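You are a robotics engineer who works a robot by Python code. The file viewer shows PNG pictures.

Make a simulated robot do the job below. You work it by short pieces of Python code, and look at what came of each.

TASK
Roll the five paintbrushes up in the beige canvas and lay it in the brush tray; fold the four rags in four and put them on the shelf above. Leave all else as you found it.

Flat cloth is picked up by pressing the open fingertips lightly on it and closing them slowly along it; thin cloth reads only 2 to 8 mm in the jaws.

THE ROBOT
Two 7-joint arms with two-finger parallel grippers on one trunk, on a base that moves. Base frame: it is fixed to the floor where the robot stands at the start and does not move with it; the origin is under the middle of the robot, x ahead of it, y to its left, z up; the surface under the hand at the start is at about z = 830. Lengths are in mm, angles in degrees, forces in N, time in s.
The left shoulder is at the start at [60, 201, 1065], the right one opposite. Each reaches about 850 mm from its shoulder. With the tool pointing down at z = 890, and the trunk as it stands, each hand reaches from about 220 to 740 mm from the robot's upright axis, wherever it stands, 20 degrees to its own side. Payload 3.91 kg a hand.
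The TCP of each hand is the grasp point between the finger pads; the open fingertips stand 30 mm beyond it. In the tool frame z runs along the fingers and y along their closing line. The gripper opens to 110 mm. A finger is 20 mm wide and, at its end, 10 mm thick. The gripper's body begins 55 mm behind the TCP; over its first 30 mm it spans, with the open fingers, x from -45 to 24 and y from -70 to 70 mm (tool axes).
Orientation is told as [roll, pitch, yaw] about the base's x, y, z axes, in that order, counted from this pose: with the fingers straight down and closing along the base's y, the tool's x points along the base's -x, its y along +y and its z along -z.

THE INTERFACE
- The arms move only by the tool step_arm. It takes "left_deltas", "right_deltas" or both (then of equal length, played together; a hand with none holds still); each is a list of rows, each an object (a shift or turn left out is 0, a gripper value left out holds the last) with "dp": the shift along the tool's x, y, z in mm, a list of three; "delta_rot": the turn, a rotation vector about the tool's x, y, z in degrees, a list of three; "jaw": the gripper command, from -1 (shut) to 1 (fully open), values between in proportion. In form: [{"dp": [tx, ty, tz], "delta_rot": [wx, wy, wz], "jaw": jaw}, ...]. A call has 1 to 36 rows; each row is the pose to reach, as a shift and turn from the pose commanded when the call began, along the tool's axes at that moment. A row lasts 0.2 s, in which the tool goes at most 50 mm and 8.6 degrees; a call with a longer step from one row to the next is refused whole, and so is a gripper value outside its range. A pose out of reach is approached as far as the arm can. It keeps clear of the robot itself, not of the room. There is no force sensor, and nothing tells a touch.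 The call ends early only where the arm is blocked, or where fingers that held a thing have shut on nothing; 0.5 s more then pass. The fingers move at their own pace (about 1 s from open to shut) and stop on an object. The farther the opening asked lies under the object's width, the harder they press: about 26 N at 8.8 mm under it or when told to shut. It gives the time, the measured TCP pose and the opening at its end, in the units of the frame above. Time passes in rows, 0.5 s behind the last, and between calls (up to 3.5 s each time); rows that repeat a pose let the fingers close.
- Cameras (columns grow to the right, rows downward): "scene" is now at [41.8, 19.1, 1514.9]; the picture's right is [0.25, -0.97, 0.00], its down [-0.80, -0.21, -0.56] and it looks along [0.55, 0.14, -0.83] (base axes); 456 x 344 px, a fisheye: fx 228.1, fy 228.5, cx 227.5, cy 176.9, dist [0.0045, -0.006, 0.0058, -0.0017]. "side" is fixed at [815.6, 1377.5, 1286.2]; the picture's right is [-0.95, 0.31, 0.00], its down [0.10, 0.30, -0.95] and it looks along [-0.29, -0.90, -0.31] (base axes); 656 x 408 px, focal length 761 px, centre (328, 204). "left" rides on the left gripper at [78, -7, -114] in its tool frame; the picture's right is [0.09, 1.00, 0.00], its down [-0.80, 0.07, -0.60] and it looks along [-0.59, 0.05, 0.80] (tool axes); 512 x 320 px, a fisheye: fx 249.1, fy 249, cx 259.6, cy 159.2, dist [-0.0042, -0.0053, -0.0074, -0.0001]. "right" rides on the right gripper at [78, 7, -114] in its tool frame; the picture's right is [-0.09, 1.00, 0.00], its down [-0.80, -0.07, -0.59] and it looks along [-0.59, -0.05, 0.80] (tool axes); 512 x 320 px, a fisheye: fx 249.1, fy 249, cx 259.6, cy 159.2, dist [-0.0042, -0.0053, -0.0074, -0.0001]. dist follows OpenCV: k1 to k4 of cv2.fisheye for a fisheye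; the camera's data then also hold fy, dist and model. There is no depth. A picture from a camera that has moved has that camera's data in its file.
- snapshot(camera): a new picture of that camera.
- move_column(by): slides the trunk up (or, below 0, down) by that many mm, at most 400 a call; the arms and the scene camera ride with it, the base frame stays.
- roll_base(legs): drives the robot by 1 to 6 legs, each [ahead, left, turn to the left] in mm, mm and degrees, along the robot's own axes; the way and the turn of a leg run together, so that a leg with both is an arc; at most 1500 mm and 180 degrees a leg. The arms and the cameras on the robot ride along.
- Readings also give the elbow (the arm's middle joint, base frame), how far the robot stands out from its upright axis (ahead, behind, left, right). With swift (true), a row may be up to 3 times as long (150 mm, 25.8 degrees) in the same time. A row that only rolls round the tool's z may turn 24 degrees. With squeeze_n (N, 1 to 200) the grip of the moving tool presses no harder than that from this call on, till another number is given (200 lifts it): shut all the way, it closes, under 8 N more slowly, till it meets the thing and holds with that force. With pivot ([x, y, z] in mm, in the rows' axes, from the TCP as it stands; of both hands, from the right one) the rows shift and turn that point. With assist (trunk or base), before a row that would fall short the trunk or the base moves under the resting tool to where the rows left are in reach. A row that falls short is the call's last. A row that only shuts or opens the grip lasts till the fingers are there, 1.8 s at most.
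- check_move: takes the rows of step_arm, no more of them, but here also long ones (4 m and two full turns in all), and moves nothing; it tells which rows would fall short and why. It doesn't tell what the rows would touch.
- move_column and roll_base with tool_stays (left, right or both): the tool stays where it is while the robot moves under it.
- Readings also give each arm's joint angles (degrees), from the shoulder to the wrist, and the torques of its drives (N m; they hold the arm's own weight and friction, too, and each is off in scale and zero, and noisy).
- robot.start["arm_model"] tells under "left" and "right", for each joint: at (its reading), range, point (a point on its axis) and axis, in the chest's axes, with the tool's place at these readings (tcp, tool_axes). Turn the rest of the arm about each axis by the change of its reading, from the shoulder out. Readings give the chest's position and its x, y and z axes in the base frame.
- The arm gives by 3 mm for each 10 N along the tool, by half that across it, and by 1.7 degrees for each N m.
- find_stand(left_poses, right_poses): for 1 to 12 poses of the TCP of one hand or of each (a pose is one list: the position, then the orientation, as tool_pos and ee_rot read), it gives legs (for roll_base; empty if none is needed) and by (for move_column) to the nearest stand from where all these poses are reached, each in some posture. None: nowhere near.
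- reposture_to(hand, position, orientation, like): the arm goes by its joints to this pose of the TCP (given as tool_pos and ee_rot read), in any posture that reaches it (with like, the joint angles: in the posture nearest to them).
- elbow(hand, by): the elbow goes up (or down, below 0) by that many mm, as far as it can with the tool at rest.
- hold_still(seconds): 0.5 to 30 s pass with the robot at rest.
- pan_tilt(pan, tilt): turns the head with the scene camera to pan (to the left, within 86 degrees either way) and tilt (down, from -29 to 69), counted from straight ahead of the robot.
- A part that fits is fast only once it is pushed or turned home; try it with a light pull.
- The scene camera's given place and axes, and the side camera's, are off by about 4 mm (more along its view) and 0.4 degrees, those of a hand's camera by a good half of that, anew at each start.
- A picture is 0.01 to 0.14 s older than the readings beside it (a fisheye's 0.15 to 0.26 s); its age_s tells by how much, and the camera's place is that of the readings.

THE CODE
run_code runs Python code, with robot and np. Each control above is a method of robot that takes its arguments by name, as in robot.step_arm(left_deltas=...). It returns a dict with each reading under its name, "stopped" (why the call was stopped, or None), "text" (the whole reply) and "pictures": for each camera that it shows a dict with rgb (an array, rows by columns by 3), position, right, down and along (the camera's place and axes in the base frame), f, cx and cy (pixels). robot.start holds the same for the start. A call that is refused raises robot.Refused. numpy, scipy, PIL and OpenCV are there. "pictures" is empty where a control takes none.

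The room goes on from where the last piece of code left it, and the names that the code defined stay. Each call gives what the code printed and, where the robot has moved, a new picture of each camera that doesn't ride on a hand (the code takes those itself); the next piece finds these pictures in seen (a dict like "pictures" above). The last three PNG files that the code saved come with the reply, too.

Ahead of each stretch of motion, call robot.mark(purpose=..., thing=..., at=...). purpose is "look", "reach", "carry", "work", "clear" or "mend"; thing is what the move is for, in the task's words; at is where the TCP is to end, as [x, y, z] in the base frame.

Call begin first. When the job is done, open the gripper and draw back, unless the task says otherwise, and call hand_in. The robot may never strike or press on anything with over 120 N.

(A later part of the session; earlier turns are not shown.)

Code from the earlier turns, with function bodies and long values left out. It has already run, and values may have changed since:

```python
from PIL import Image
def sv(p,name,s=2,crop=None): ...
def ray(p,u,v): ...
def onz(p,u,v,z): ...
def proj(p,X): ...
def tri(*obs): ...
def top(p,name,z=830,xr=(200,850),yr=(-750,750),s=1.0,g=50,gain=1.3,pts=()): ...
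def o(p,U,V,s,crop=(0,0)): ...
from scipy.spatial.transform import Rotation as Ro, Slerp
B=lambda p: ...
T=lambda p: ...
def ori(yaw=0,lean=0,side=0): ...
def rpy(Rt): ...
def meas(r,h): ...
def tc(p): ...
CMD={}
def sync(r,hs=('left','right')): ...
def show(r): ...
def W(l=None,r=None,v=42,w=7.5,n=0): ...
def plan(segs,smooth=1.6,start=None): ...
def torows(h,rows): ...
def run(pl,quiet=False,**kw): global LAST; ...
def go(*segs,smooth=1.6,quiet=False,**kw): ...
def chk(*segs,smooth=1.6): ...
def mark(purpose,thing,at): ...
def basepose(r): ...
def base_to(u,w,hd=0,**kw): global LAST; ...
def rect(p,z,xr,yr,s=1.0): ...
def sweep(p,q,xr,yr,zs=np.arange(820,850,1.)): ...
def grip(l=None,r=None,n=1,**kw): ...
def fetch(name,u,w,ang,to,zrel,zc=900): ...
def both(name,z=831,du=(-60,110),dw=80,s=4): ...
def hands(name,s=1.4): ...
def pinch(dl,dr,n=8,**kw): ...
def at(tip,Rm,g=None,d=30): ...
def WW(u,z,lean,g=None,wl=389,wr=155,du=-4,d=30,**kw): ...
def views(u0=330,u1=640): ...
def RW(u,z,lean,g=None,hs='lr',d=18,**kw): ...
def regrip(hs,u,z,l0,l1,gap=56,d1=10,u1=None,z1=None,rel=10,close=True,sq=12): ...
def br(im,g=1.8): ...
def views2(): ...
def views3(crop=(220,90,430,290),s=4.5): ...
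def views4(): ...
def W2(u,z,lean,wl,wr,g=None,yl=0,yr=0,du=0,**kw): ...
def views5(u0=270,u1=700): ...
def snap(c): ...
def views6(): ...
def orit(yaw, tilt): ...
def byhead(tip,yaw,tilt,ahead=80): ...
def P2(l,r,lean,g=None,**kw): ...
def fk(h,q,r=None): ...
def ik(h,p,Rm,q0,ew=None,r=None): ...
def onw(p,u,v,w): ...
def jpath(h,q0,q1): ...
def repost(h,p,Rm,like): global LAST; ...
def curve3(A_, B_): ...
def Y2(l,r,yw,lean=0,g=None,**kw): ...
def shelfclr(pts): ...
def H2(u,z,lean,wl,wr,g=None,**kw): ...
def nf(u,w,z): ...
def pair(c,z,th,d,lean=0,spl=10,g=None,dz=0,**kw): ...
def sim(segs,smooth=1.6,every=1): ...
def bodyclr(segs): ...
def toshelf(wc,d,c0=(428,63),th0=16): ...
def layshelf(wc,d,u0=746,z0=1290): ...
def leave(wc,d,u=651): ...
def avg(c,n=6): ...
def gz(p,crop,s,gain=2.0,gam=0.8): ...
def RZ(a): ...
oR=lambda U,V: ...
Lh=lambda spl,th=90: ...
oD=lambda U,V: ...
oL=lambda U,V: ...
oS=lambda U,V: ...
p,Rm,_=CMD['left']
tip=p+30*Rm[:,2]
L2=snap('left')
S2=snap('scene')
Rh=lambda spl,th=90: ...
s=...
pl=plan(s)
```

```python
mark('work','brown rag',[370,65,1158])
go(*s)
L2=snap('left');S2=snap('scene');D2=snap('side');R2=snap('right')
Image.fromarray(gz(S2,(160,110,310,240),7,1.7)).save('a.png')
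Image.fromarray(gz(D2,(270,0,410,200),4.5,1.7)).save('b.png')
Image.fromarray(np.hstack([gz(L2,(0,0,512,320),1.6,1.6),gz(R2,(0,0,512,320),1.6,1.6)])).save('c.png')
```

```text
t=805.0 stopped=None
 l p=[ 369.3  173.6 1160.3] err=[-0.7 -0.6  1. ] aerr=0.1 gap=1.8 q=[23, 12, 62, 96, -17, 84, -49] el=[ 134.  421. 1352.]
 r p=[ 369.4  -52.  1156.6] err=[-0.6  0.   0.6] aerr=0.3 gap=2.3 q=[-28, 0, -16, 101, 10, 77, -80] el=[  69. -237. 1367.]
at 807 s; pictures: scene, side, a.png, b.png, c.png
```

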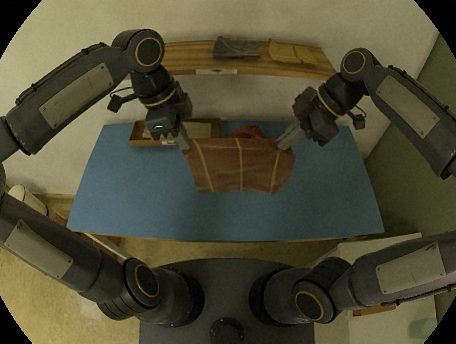

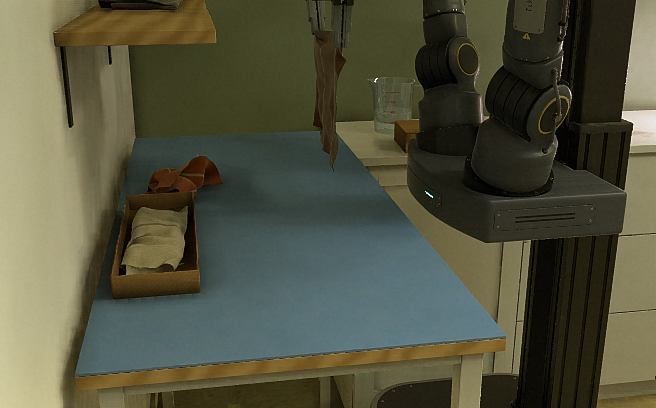

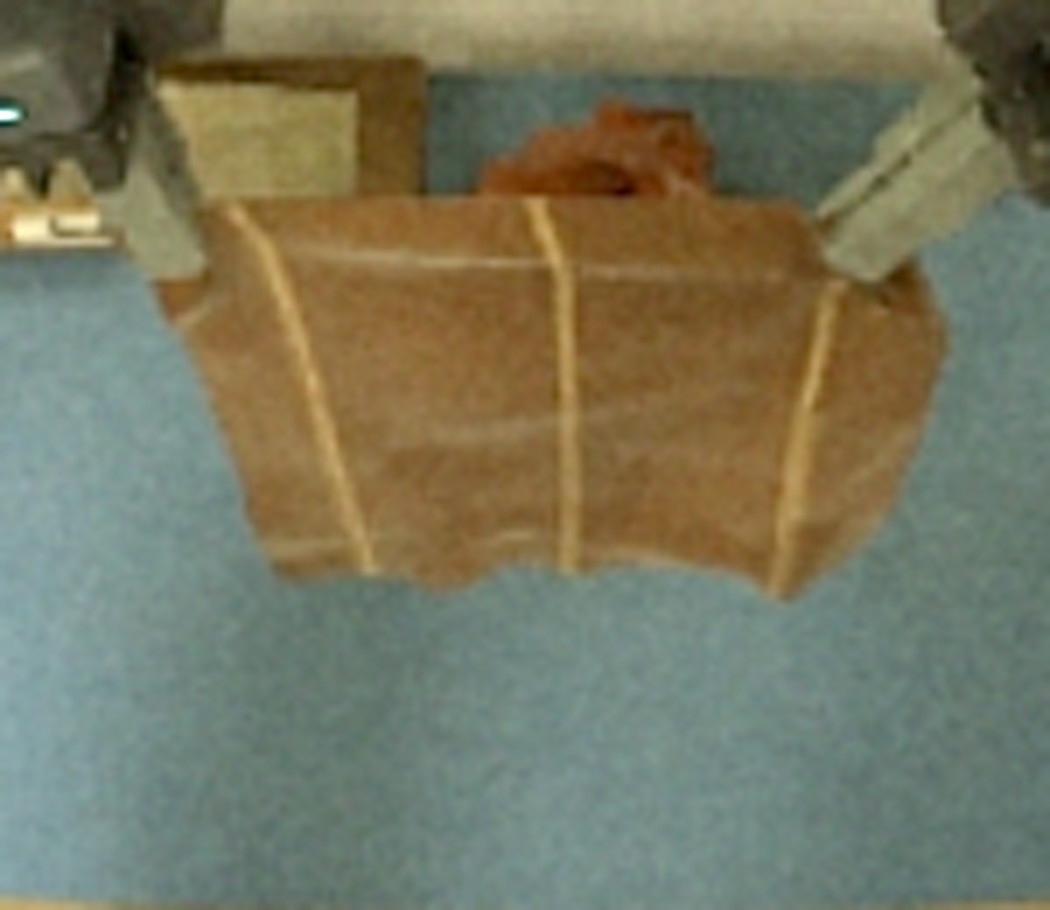

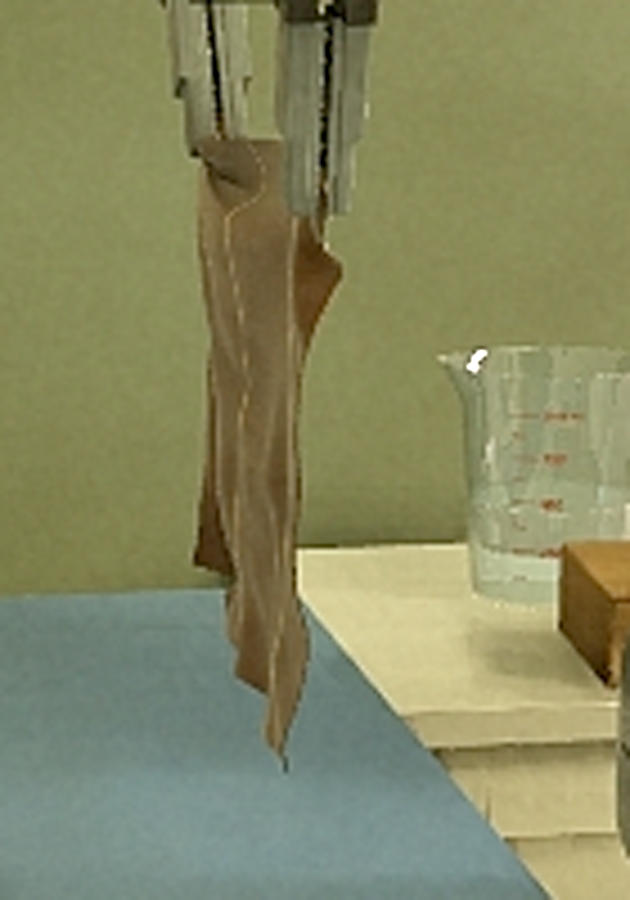

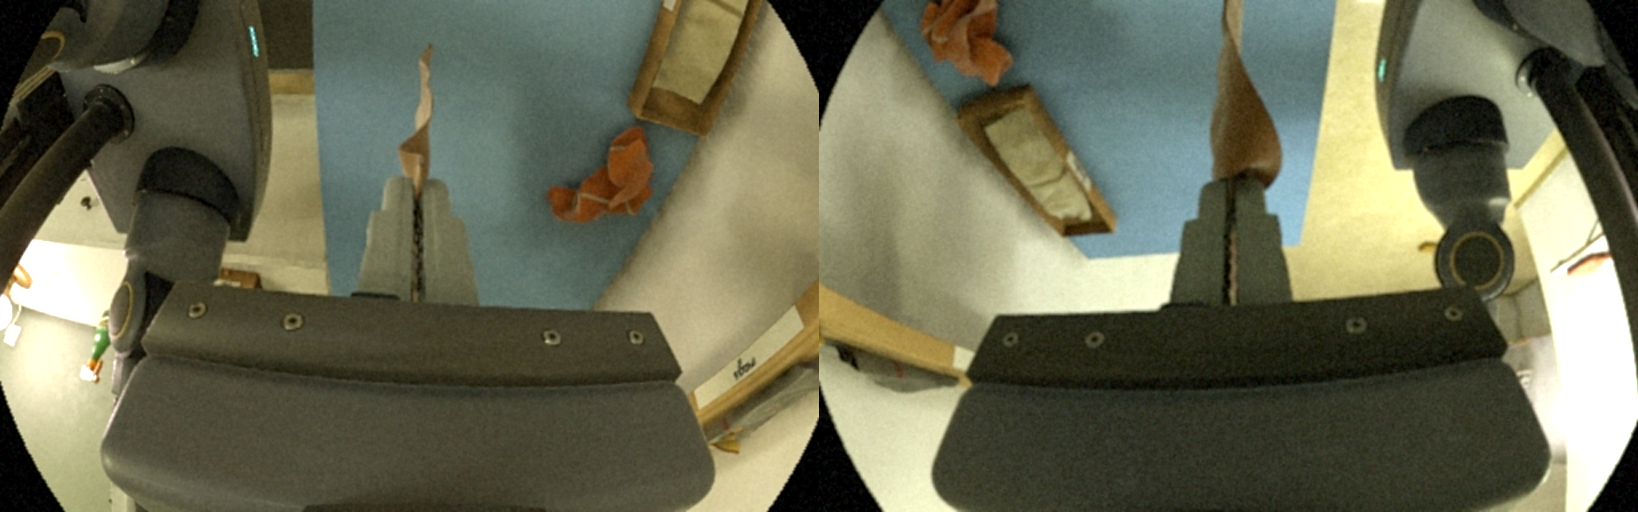

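```python
def RY(a): return Ro.from_euler('y',a,degrees=True).as_matrix()
def S2h(u,z,lean,wl,wr,sl,sr,g=None,du=0,dz=0,**kw): return W(l=at([u,wl,z],RY(lean)@Lh(sl),g),r=at([u+du,wr,z+dz],RY(lean)@Rh(sr),g),**kw)
s=[S2h(242,1090,5,178,-27,10,28,0,v=30),S2h(240,935,5,178,-27,10,28,0,v=35),S2h(285,893,8,178,-27,10,26,0,v=28),S2h(400,878,14,178,-27,8,24,0,v=28),S2h(478,862,16,178,-27,8,22,0,v=25),S2h(508,843,18,178,-27,6,20,0,v=16)]
chk(*s);sim(s,every=3)
```

```text
23 rows: every row is in reach
 0 | l tcp[361, 175, 1157] q=[25, 10, 62, 98, -15, 83, -50] e=0 el=[125, 419, 1354] sh=284 | r tcp[361, -51, 1153] q=[-29, -1, -16, 103, 10, 77, -79] e=0 el=[65, -241, 1366] sh=270
 3 | l tcp[282, 181, 1131] q=[24, -7, 53, 112, -1, 80, -60] e=0 el=[30, 379, 1371] sh=331 | r tcp[282, -44, 1128] q=[-30, -12, -11, 117, 7, 75, -71] e=0 el=[10, -268, 1349] sh=323
 6 | l tcp[244, 183, 1063] q=[23, -11, 51, 127, 2, 69, -62] e=0 el=[11, 371, 1371] sh=340 | r tcp[244, -41, 1060] q=[-29, -14, -12, 131, 7, 64, -73] e=0 el=[-2, -272, 1344] sh=338
 9 | l tcp[248, 183, 965] q=[18, 8, 47, 138, -16, 48, -47] e=0 el=[115, 409, 1360] sh=327 | r tcp[248, -41, 962] q=[-23, 1, -18, 141, 12, 43, -92] e=0 el=[74, -236, 1368] sh=330
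12 | l tcp[311, 183, 919] q=[13, 27, 35, 127, -30, 47, -43] e=0 el=[218, 417, 1323] sh=257 | r tcp[311, -40, 917] q=[-16, 20, -16, 130, 18, 40, -100] e=0 el=[183, -200, 1359] sh=265
15 | l tcp[393, 182, 909] q=[11, 39, 32, 109, -31, 58, -48] e=0 el=[278, 411, 1284] sh=170 | r tcp[392, -39, 906] q=[-14, 33, -16, 112, 17, 50, -98] e=0 el=[248, -176, 1332] sh=181
18 | l tcp[466, 182, 895] q=[10, 49, 30, 91, -32, 67, -53] e=0 el=[322, 397, 1243] sh=112 | r tcp[466, -38, 893] q=[-13, 44, -16, 93, 16, 59, -95] e=0 el=[300, -156, 1296] sh=125
21 | l tcp[513, 181, 874] q=[7, 58, 28, 76, -33, 75, -57] e=0 el=[355, 376, 1207] sh=101 | r tcp[513, -37, 872] q=[-12, 53, -17, 79, 16, 66, -93] e=0 el=[336, -139, 1258] sh=106
at 807 s; pictures: scene, side
```

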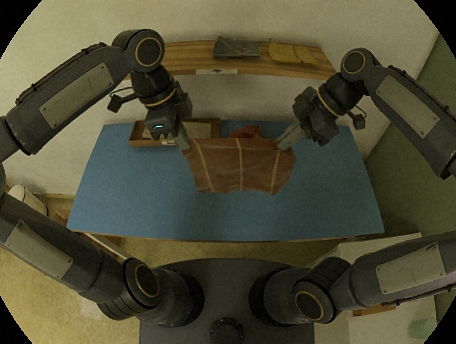

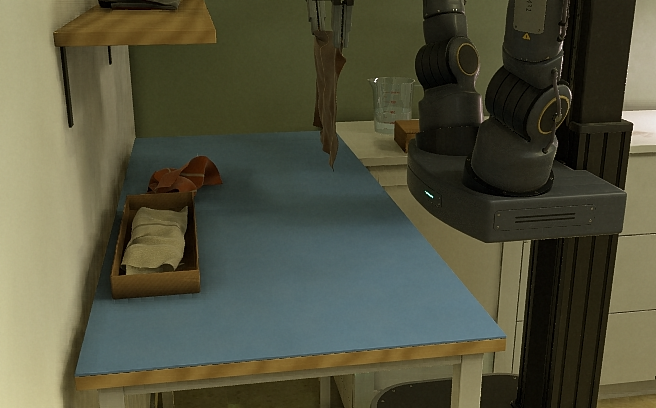

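```python
s[0]=S2h(236,1100,5,178,-27,10,28,0,v=30);s[1]=S2h(234,935,5,178,-27,10,28,0,v=35)
mark('work','brown rag',[517,75,871])
go(*s)
L2=snap('left');S2=snap('scene');D2=snap('side');R2=snap('right')
top(S2,'a.png',831,(220,620),(-150,300),2.4,50,gain=1.7)
Image.fromarray(gz(D2,(200,110,420,235),5,1.7)).save('b.png')
Image.fromarray(np.hstack([gz(L2,(0,0,512,320),1.6,1.6),gz(R2,(0,0,512,320),1.6,1.6)])).save('c.png')
```

```text
t=811.5 stopped=None
 l p=[516.4 180.6 871.7] err=[-0.8 -0.6  0.3] aerr=0.2 gap=1.8 q=[11, 61, 36, 76, -40, 78, -52] el=[ 360.  394. 1185.]
 r p=[515.9 -36.8 871.3] err=[-0.8  0.5  1.5] aerr=0.4 gap=2.3 q=[-16, 55, -24, 79, 22, 68, -97] el=[ 337. -116. 1260.]
at 812 s; pictures: scene, side, a.png, b.png, c.png
```

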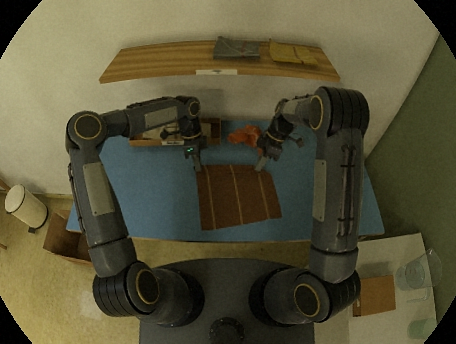

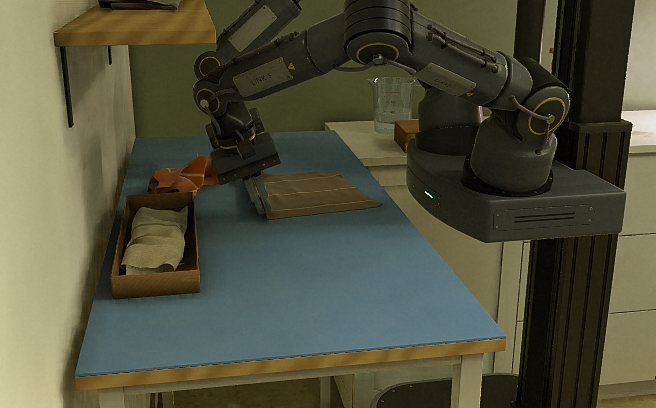

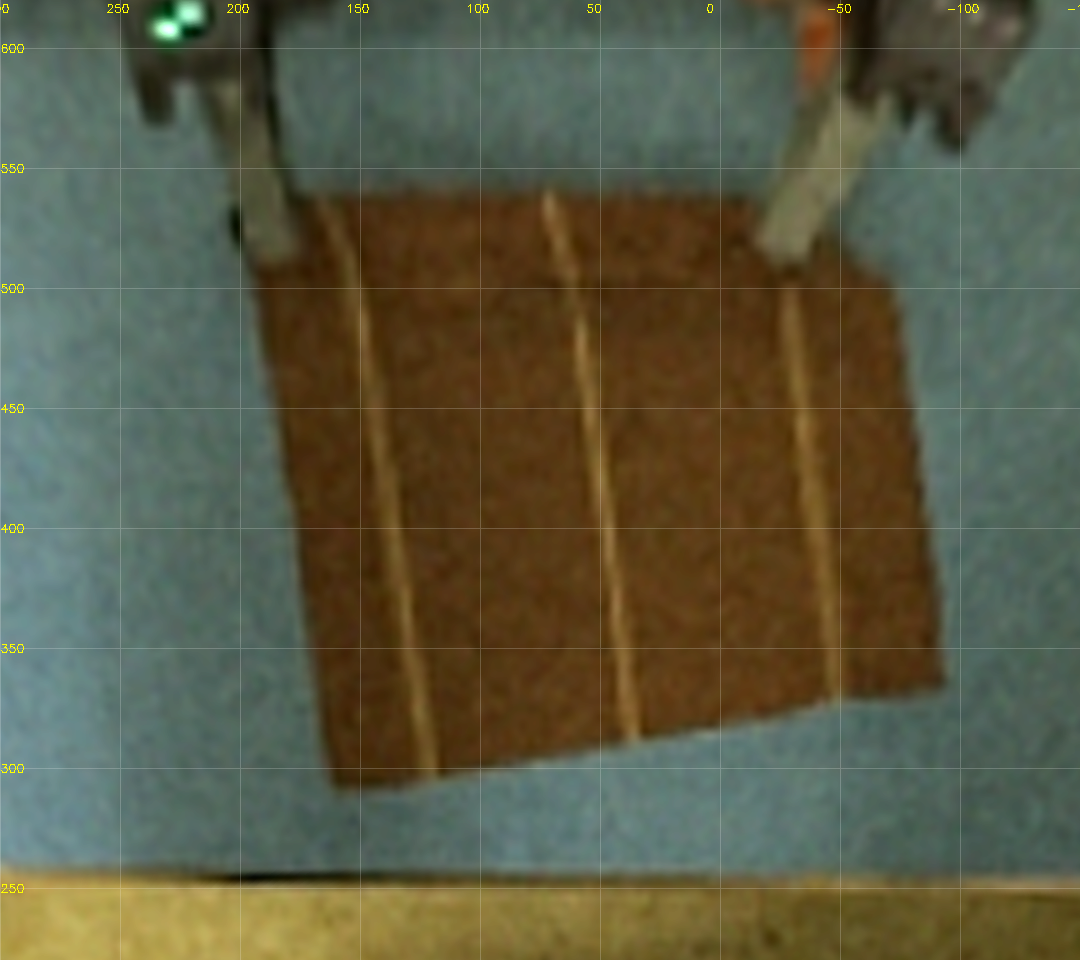

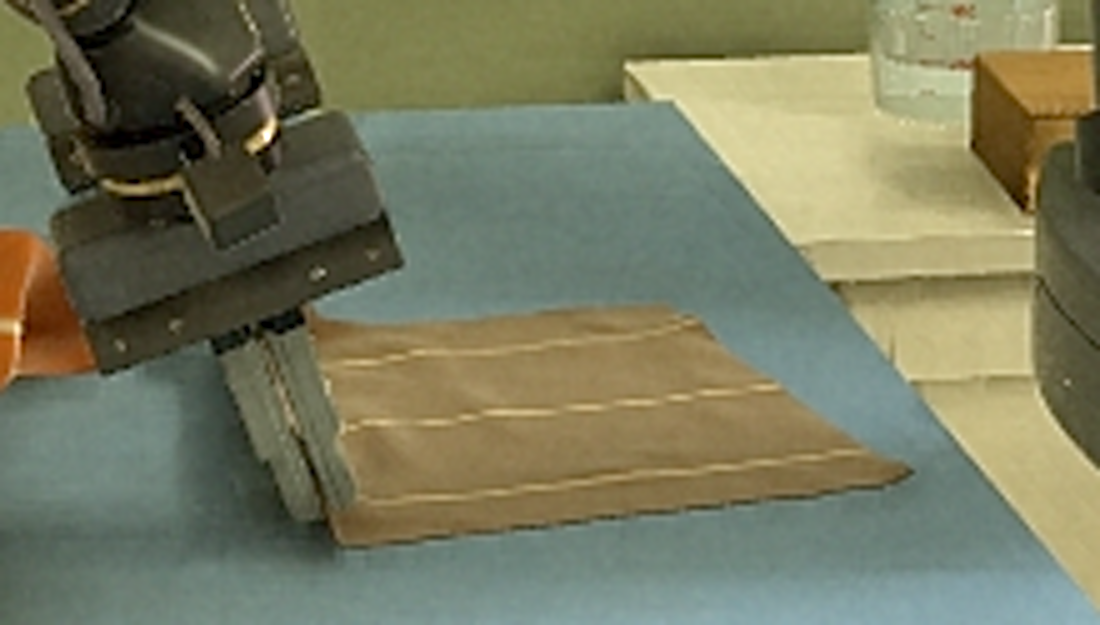

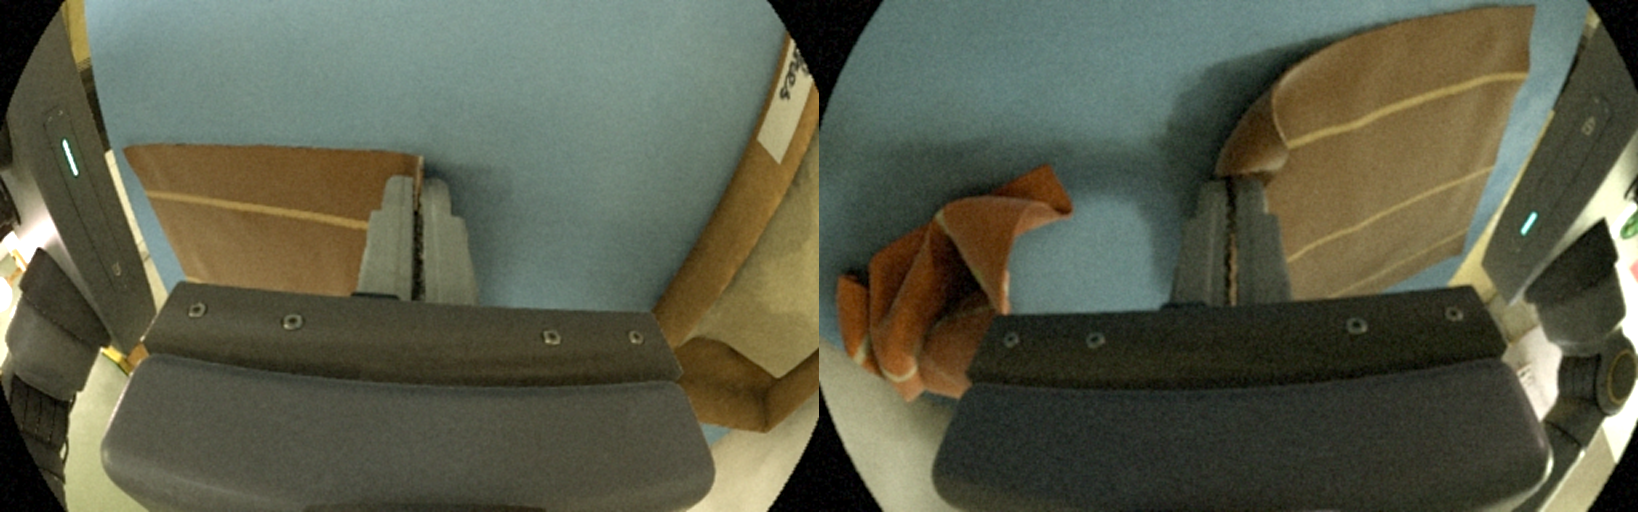

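```python
mark('clear','brown rag',[480,75,925])
go(S2h(510,845,18,178,-27,6,20,20,n=2),S2h(524,864,16,180,-32,6,18,28,v=14),S2h(515,895,8,176,-36,3,8,40,v=25),W(l=at([450,160,900],ori(-85),44),r=at([490,-45,905],ori(95),44)),smooth=1.2)
L2=snap('left');S2=snap('scene');D2=snap('side');R2=snap('right')
top(R2,'a.png',833,(400,620),(-120,80),4.5,20,gain=2.0)
Image.fromarray(gz(D2,(200,140,400,235),6,1.7)).save('b.png')
top(S2,'c.png',831,(260,620),(-130,240),2.6,50,gain=1.7)
```

```text
t=814.0 stopped=None
 l p=[449.4 160.6 930.3] err=[-0.6  0.6  0.3] aerr=0.2 gap=44.5 q=[6, 42, 37, 103, -48, 62, -29] el=[ 293.  392. 1280.]
 r p=[489.4 -44.7 936.2] err=[-0.6  0.3  1.2] aerr=0.2 gap=44.2 q=[-39, 41, -35, 96, 3, 52, -87] el=[ 245.  -77. 1336.]
at 814 s; pictures: scene, side, a.png, b.png, c.png
```

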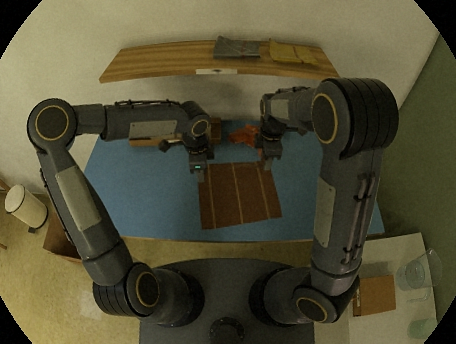

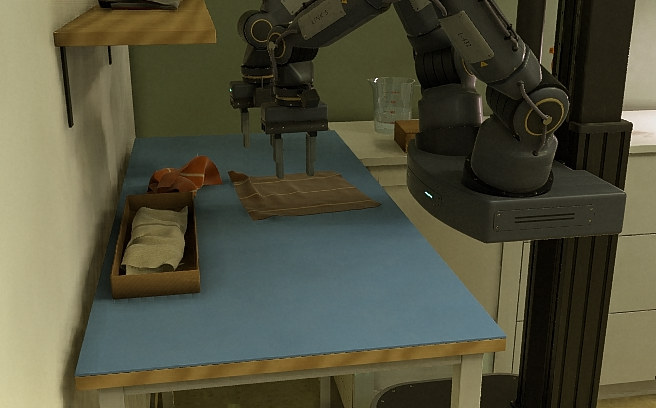

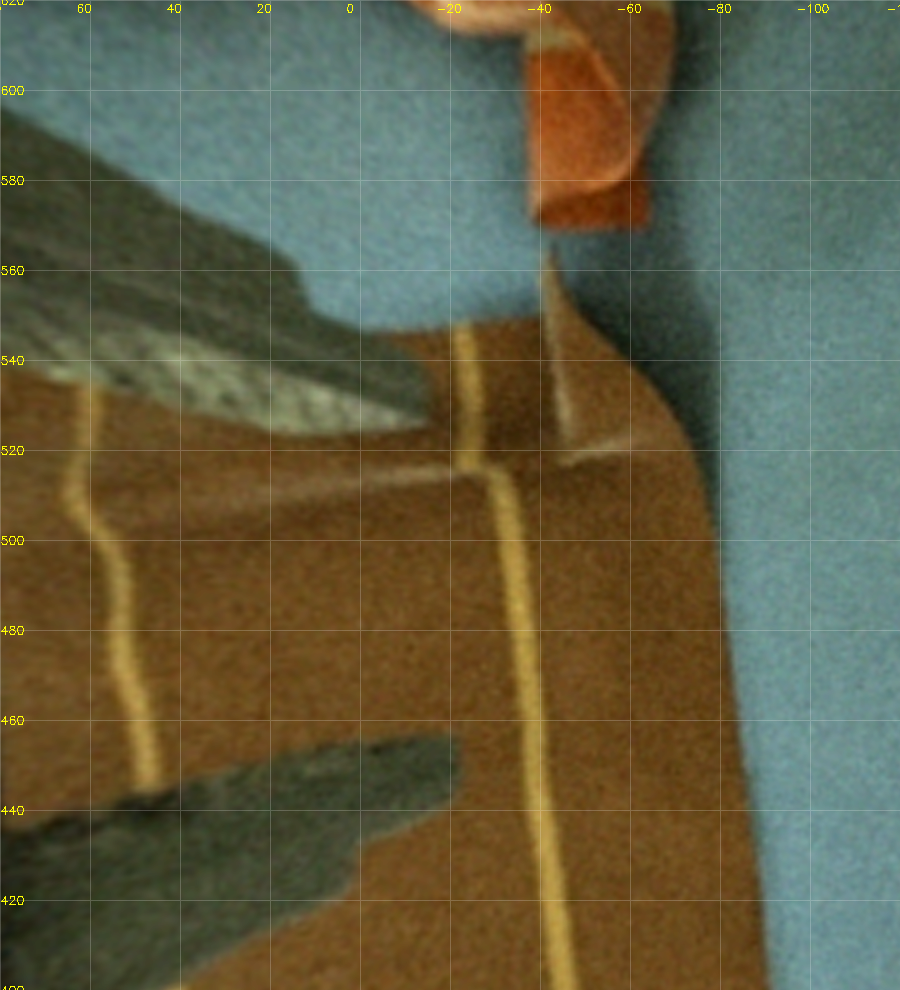

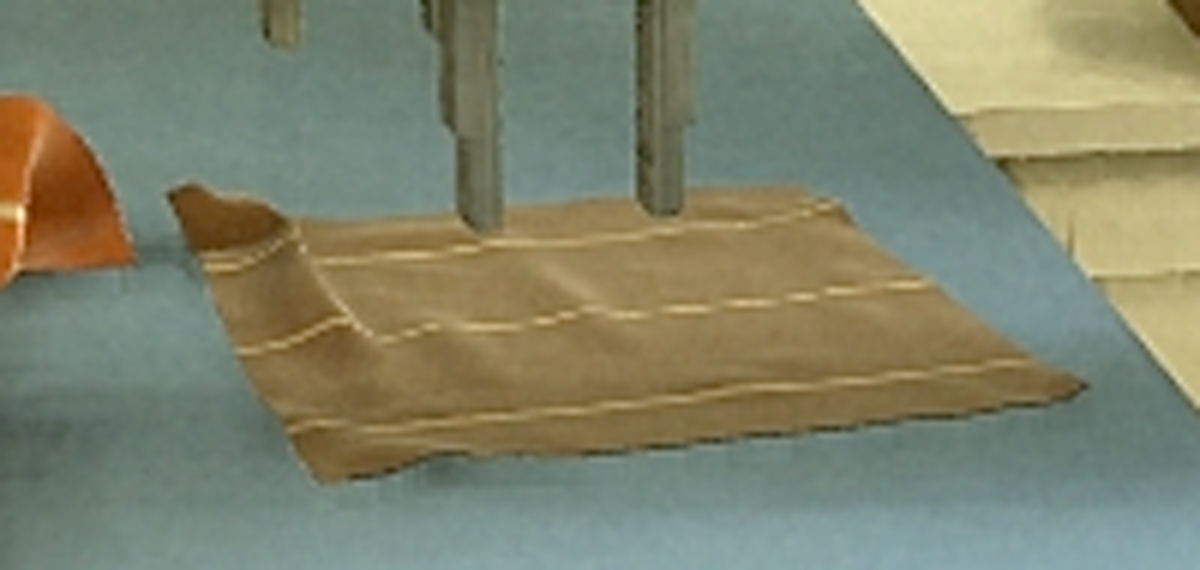

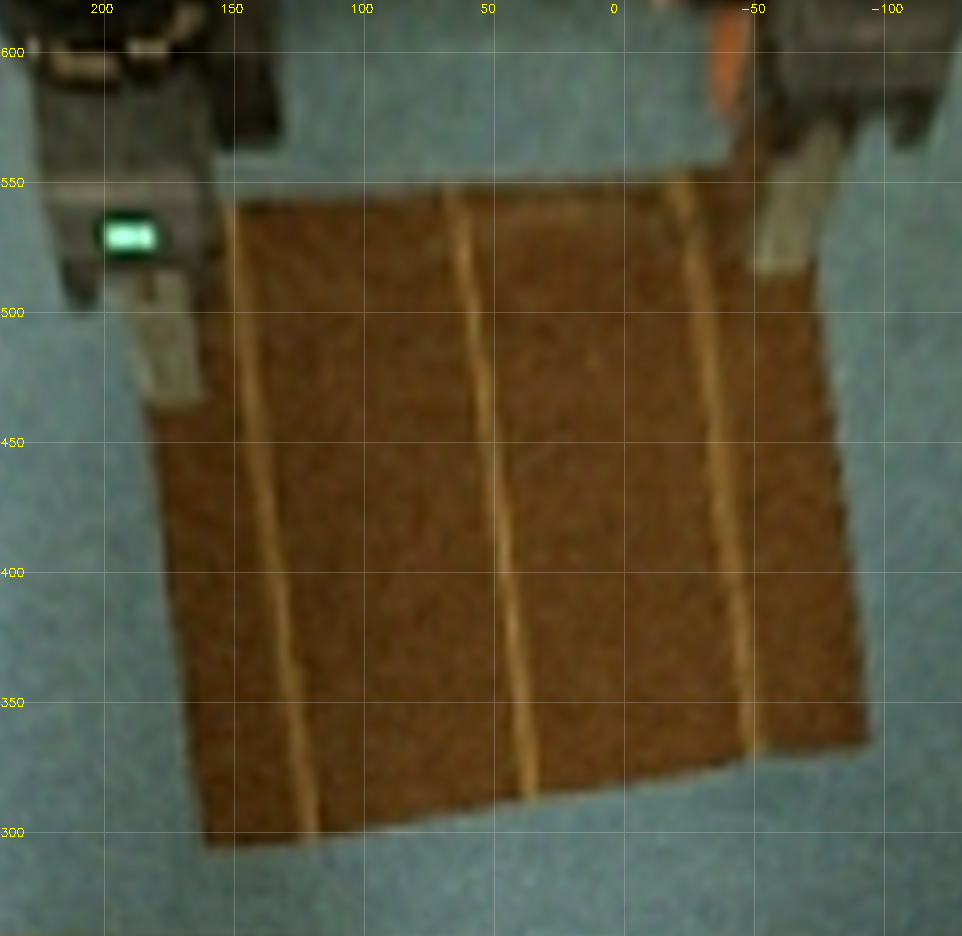

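```python
mark('work','brown rag',[520,-60,860])
Rr=ori(99);offv=-27*np.array([np.cos(np.radians(9)),np.sin(np.radians(9)),0])
def ff(u,w,z): return at(np.array([u,w,z])+offv,Rr,44)
go(W(l=at([420,146,880],ori(-81),46),r=ff(536,-12,872),v=25),W(r=ff(538,-20,847),v=18),W(r=ff(543,-48,842),v=14),W(r=ff(545,-58,829.5),v=8),W(r=ff(545,-58,829.5),n=2),smooth=1.0,quiet=True)
mark('reach','brown rag',[432,47,859])
go(W(r=ff(540,-58,860),v=20),W(l=at([417,144,852],ori(-81),46),r=at([447,-51,853],ori(99),46),v=30),smooth=1.2)
both('c.png',831,(-150,150),60,3.2)
Image.fromarray(gz(snap('side'),(200,140,400,235),6,1.7)).save('b.png')
```

```text
t=817.9 stopped=None
 l p=[416.2 144.1 882.5] err=[-0.8  0.1  0.5] aerr=0.4 gap=44.5 q=[2, 45, 32, 110, -53, 54, -16] el=[ 309.  373. 1272.]
 r p=[446.  -50.9 884. ] err=[-1.   0.1  1. ] aerr=0.4 gap=44.2 q=[-38, 42, -34, 108, 3, 38, -91] el=[ 250.  -75. 1334.]
at 818 s; pictures: scene, side, c.png, b.png
```

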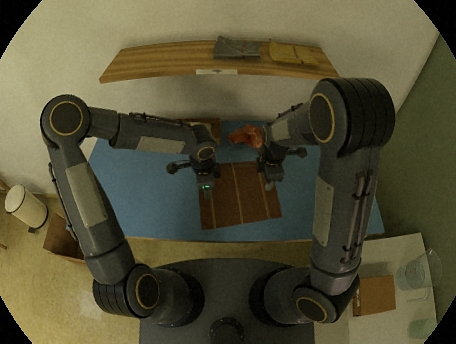

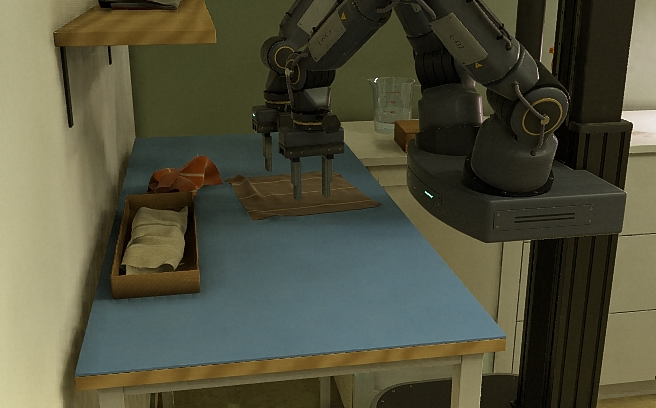

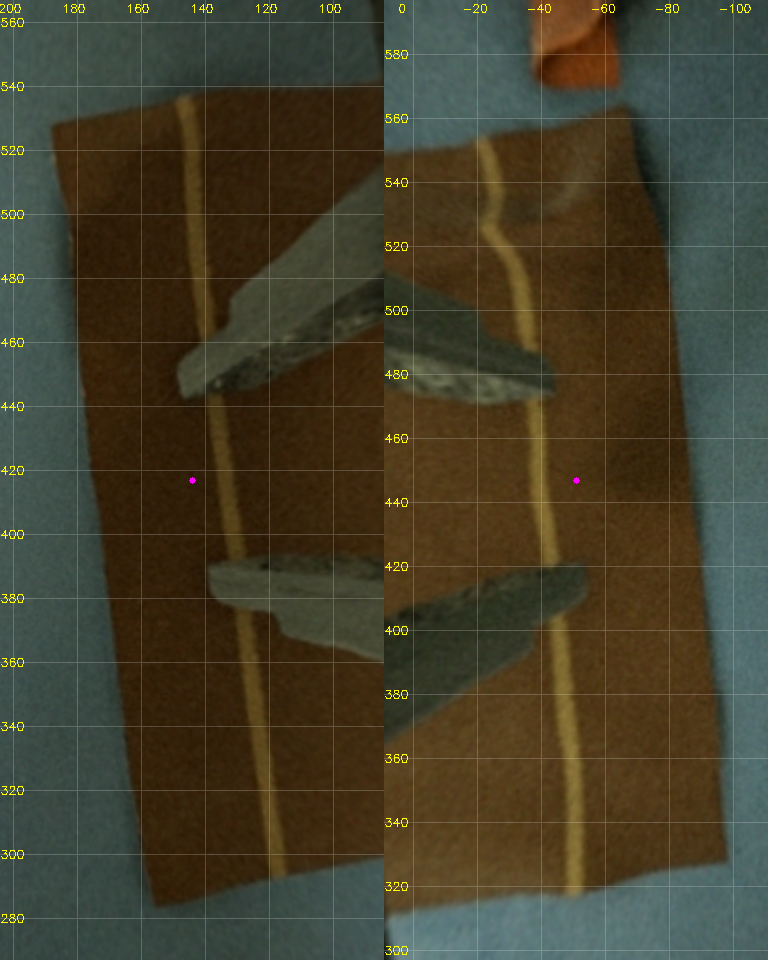

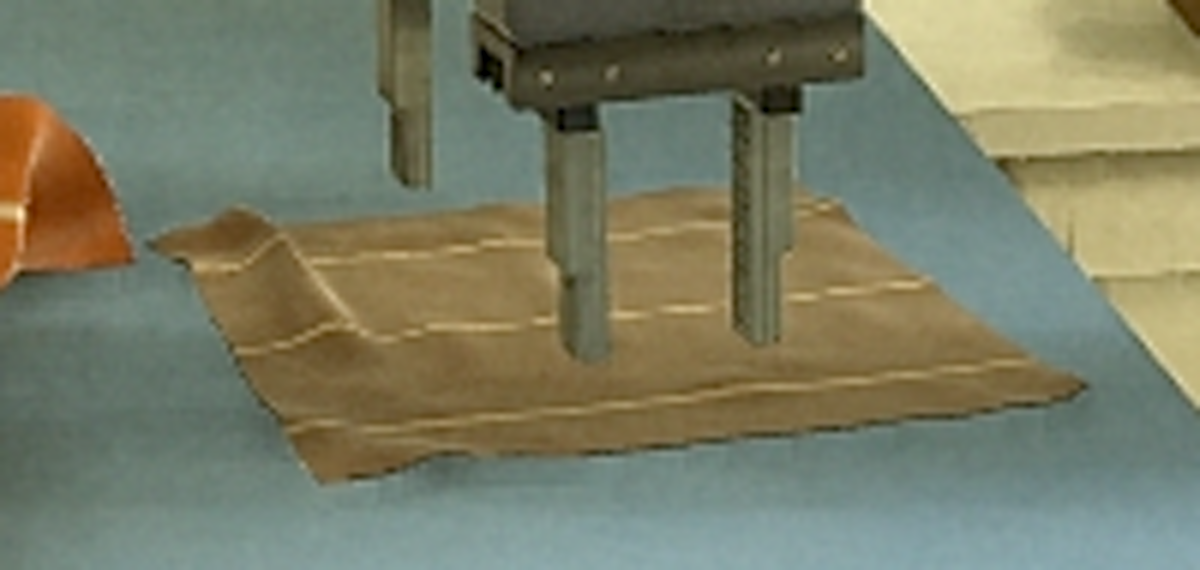

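```python
mark('work','brown rag',[425,44,859])
go(W(l=([410,145,859.3],ori(-81),46),r=([440,-57,859.3],ori(99),46),v=14),smooth=1.0,quiet=True)
pinch([0.5,-3,0],[-0.5,3,0],n=6)
l_=snap('left');r_=snap('right')
sv(np.clip(np.hstack([l_['rgb'][40:210,90:430],r_['rgb'][40:210,90:430]])*2.2,0,255).astype(np.uint8),'c.png',2.5)
```

```text
t=821.7 stopped=None
 l p=[410.  141.9 861.4] err=[-0.5 -0.1  2.1] aerr=0.3 gap=2.6 q=[1, 47, 30, 112, -56, 51, -13] el=[ 318.  365. 1265.]
 r p=[439.  -54.5 861.5] err=[-0.5 -0.5  2.2] aerr=0.2 gap=8.8 q=[-35, 44, -32, 110, 4, 34, -92] el=[ 263.  -75. 1325.]
at 822 s; pictures: scene, side, c.png
```

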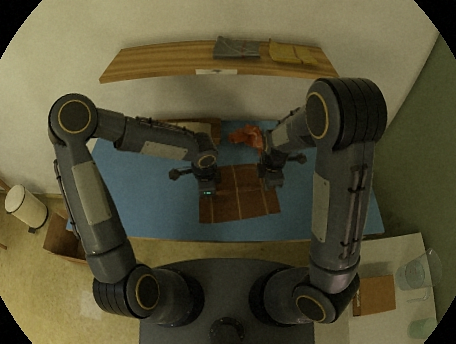

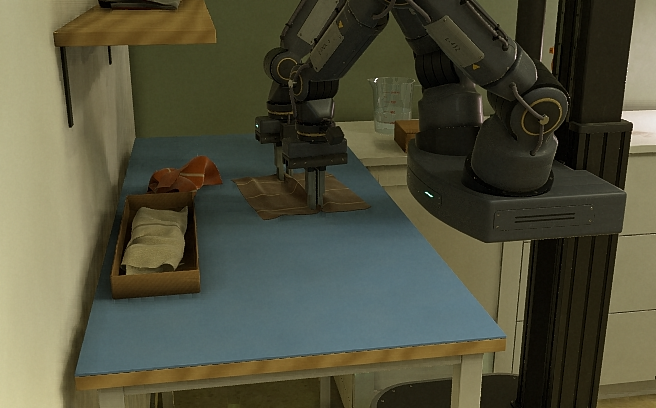

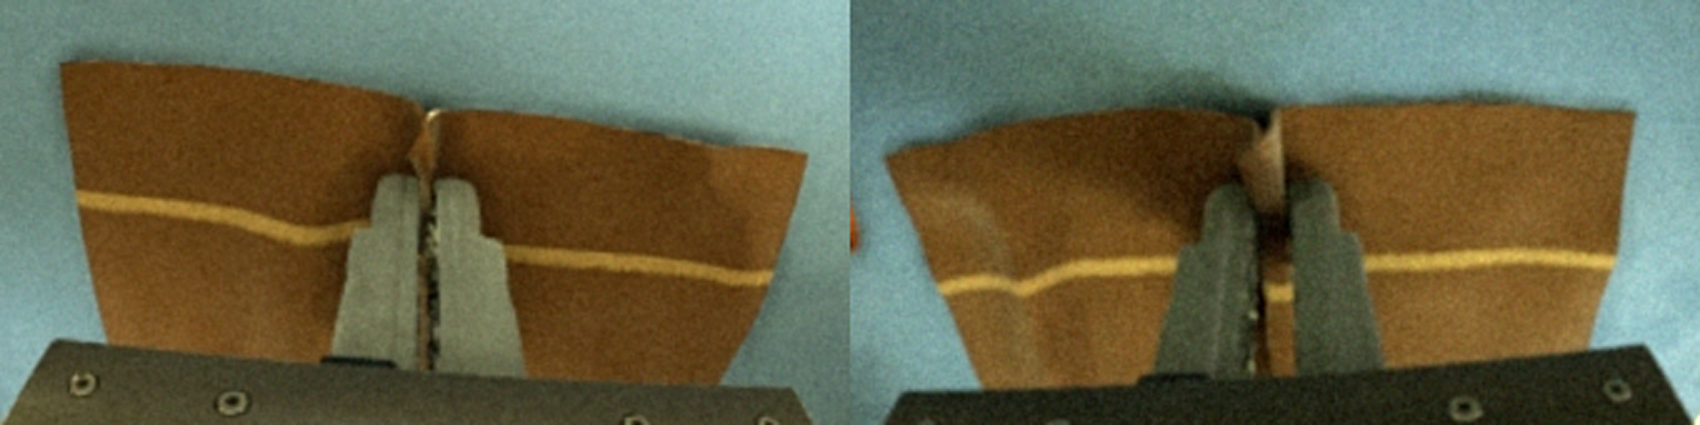

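```python
def both_up(dz,**kw): return W(l=(Pl+[0,0,dz],None,0),r=(Pr+[0,0,dz],None,0),**kw)
Pl=CMD['left'][0].copy();Pr=CMD['right'][0].copy()
try:
    go(both_up(2.4,n=2),both_up(3.4,n=2),both_up(9,v=4),both_up(35,v=14),smooth=1.0)
except RuntimeError: pass
l_=snap('left');r_=snap('right')
sv(np.clip(np.hstack([l_['rgb'][40:210,90:430],r_['rgb'][40:210,90:430]])*2.2,0,255).astype(np.uint8),'c.png',2.5)
```

```text
t=824.0 stopped=None
 l p=[410.4 141.7 894.6] err=[-0.1 -0.3  0.3] aerr=0.2 gap=2.6 q=[2, 43, 34, 111, -52, 56, -16] el=[ 303.  375. 1278.]
 r p=[439.3 -54.  895.5] err=[-0.2  0.   1.2] aerr=0.3 gap=8.8 q=[-39, 40, -35, 109, 3, 40, -91] el=[ 239.  -79. 1341.]
at 824 s; pictures: scene, side, c.png
```

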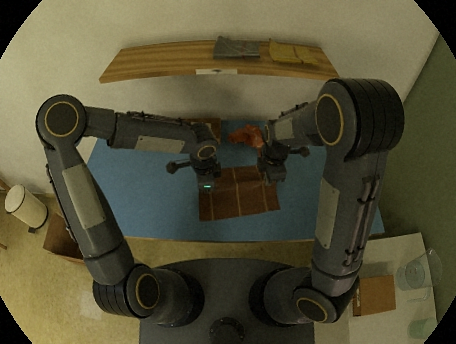

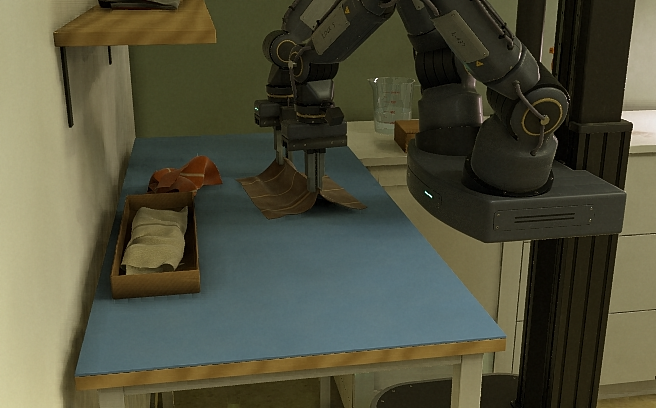

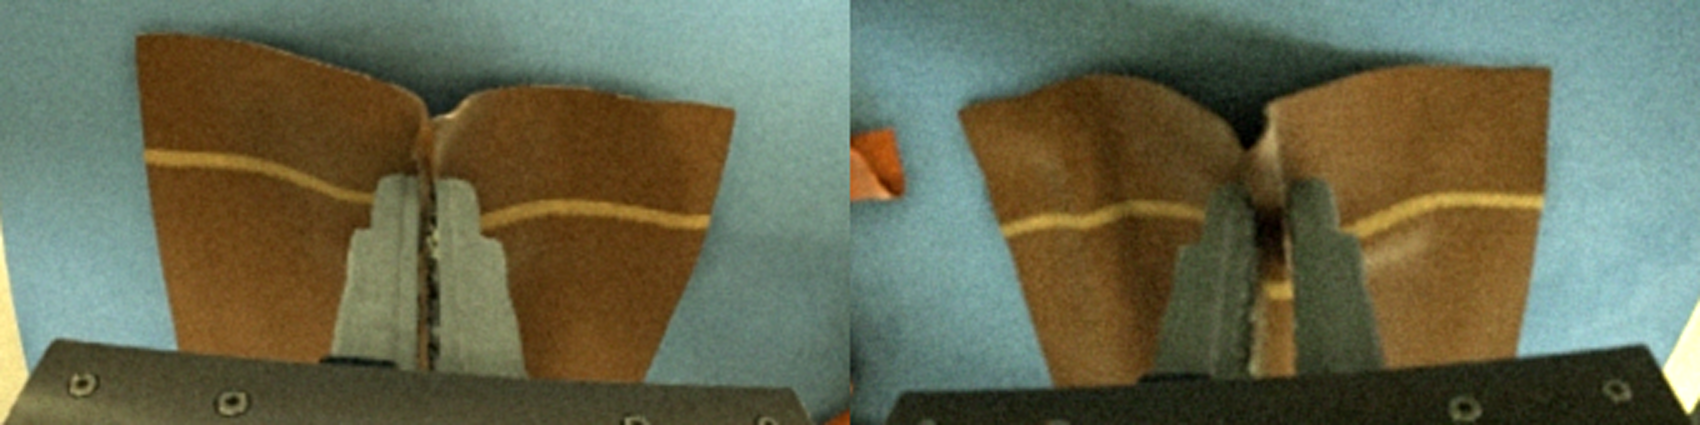

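```python
mark('work','brown rag',[365,62,992])
try:
    go(W(l=at([404,148,935],ori(-84),0),r=at([423,-49,935],ori(96),0),v=20),H2(368,962,0,161,-37,v=20))
except RuntimeError: pass
l_=snap('left');r_=snap('right');sd=snap('side');sc=snap('scene')
sv(np.clip(np.hstack([l_['rgb'],r_['rgb']])*1.6,0,255).astype(np.uint8),'a.png',1.6)
sv(np.clip(sd['rgb']*1.6,0,255).astype(np.uint8),'b.png',6,(260,90,420,225))
sv(np.clip(sc['rgb']*1.7,0,255).astype(np.uint8),'c.png',8,(170,160,300,240))
```

```text
t=826.3 stopped=None
 l p=[367.3 161.7 992.3] err=[-0.7  0.7  0.3] aerr=0.2 gap=2.6 q=[7, 26, 45, 115, -38, 65, -31] el=[ 218.  405. 1329.]
 r p=[367.5 -36.7 992.8] err=[-0.5  0.3  0.8] aerr=0.1 gap=8.8 q=[-62, 22, -45, 117, -5, 54, -69] el=[ 130. -125. 1383.]
at 827 s; pictures: scene, side, a.png, b.png, c.png
```

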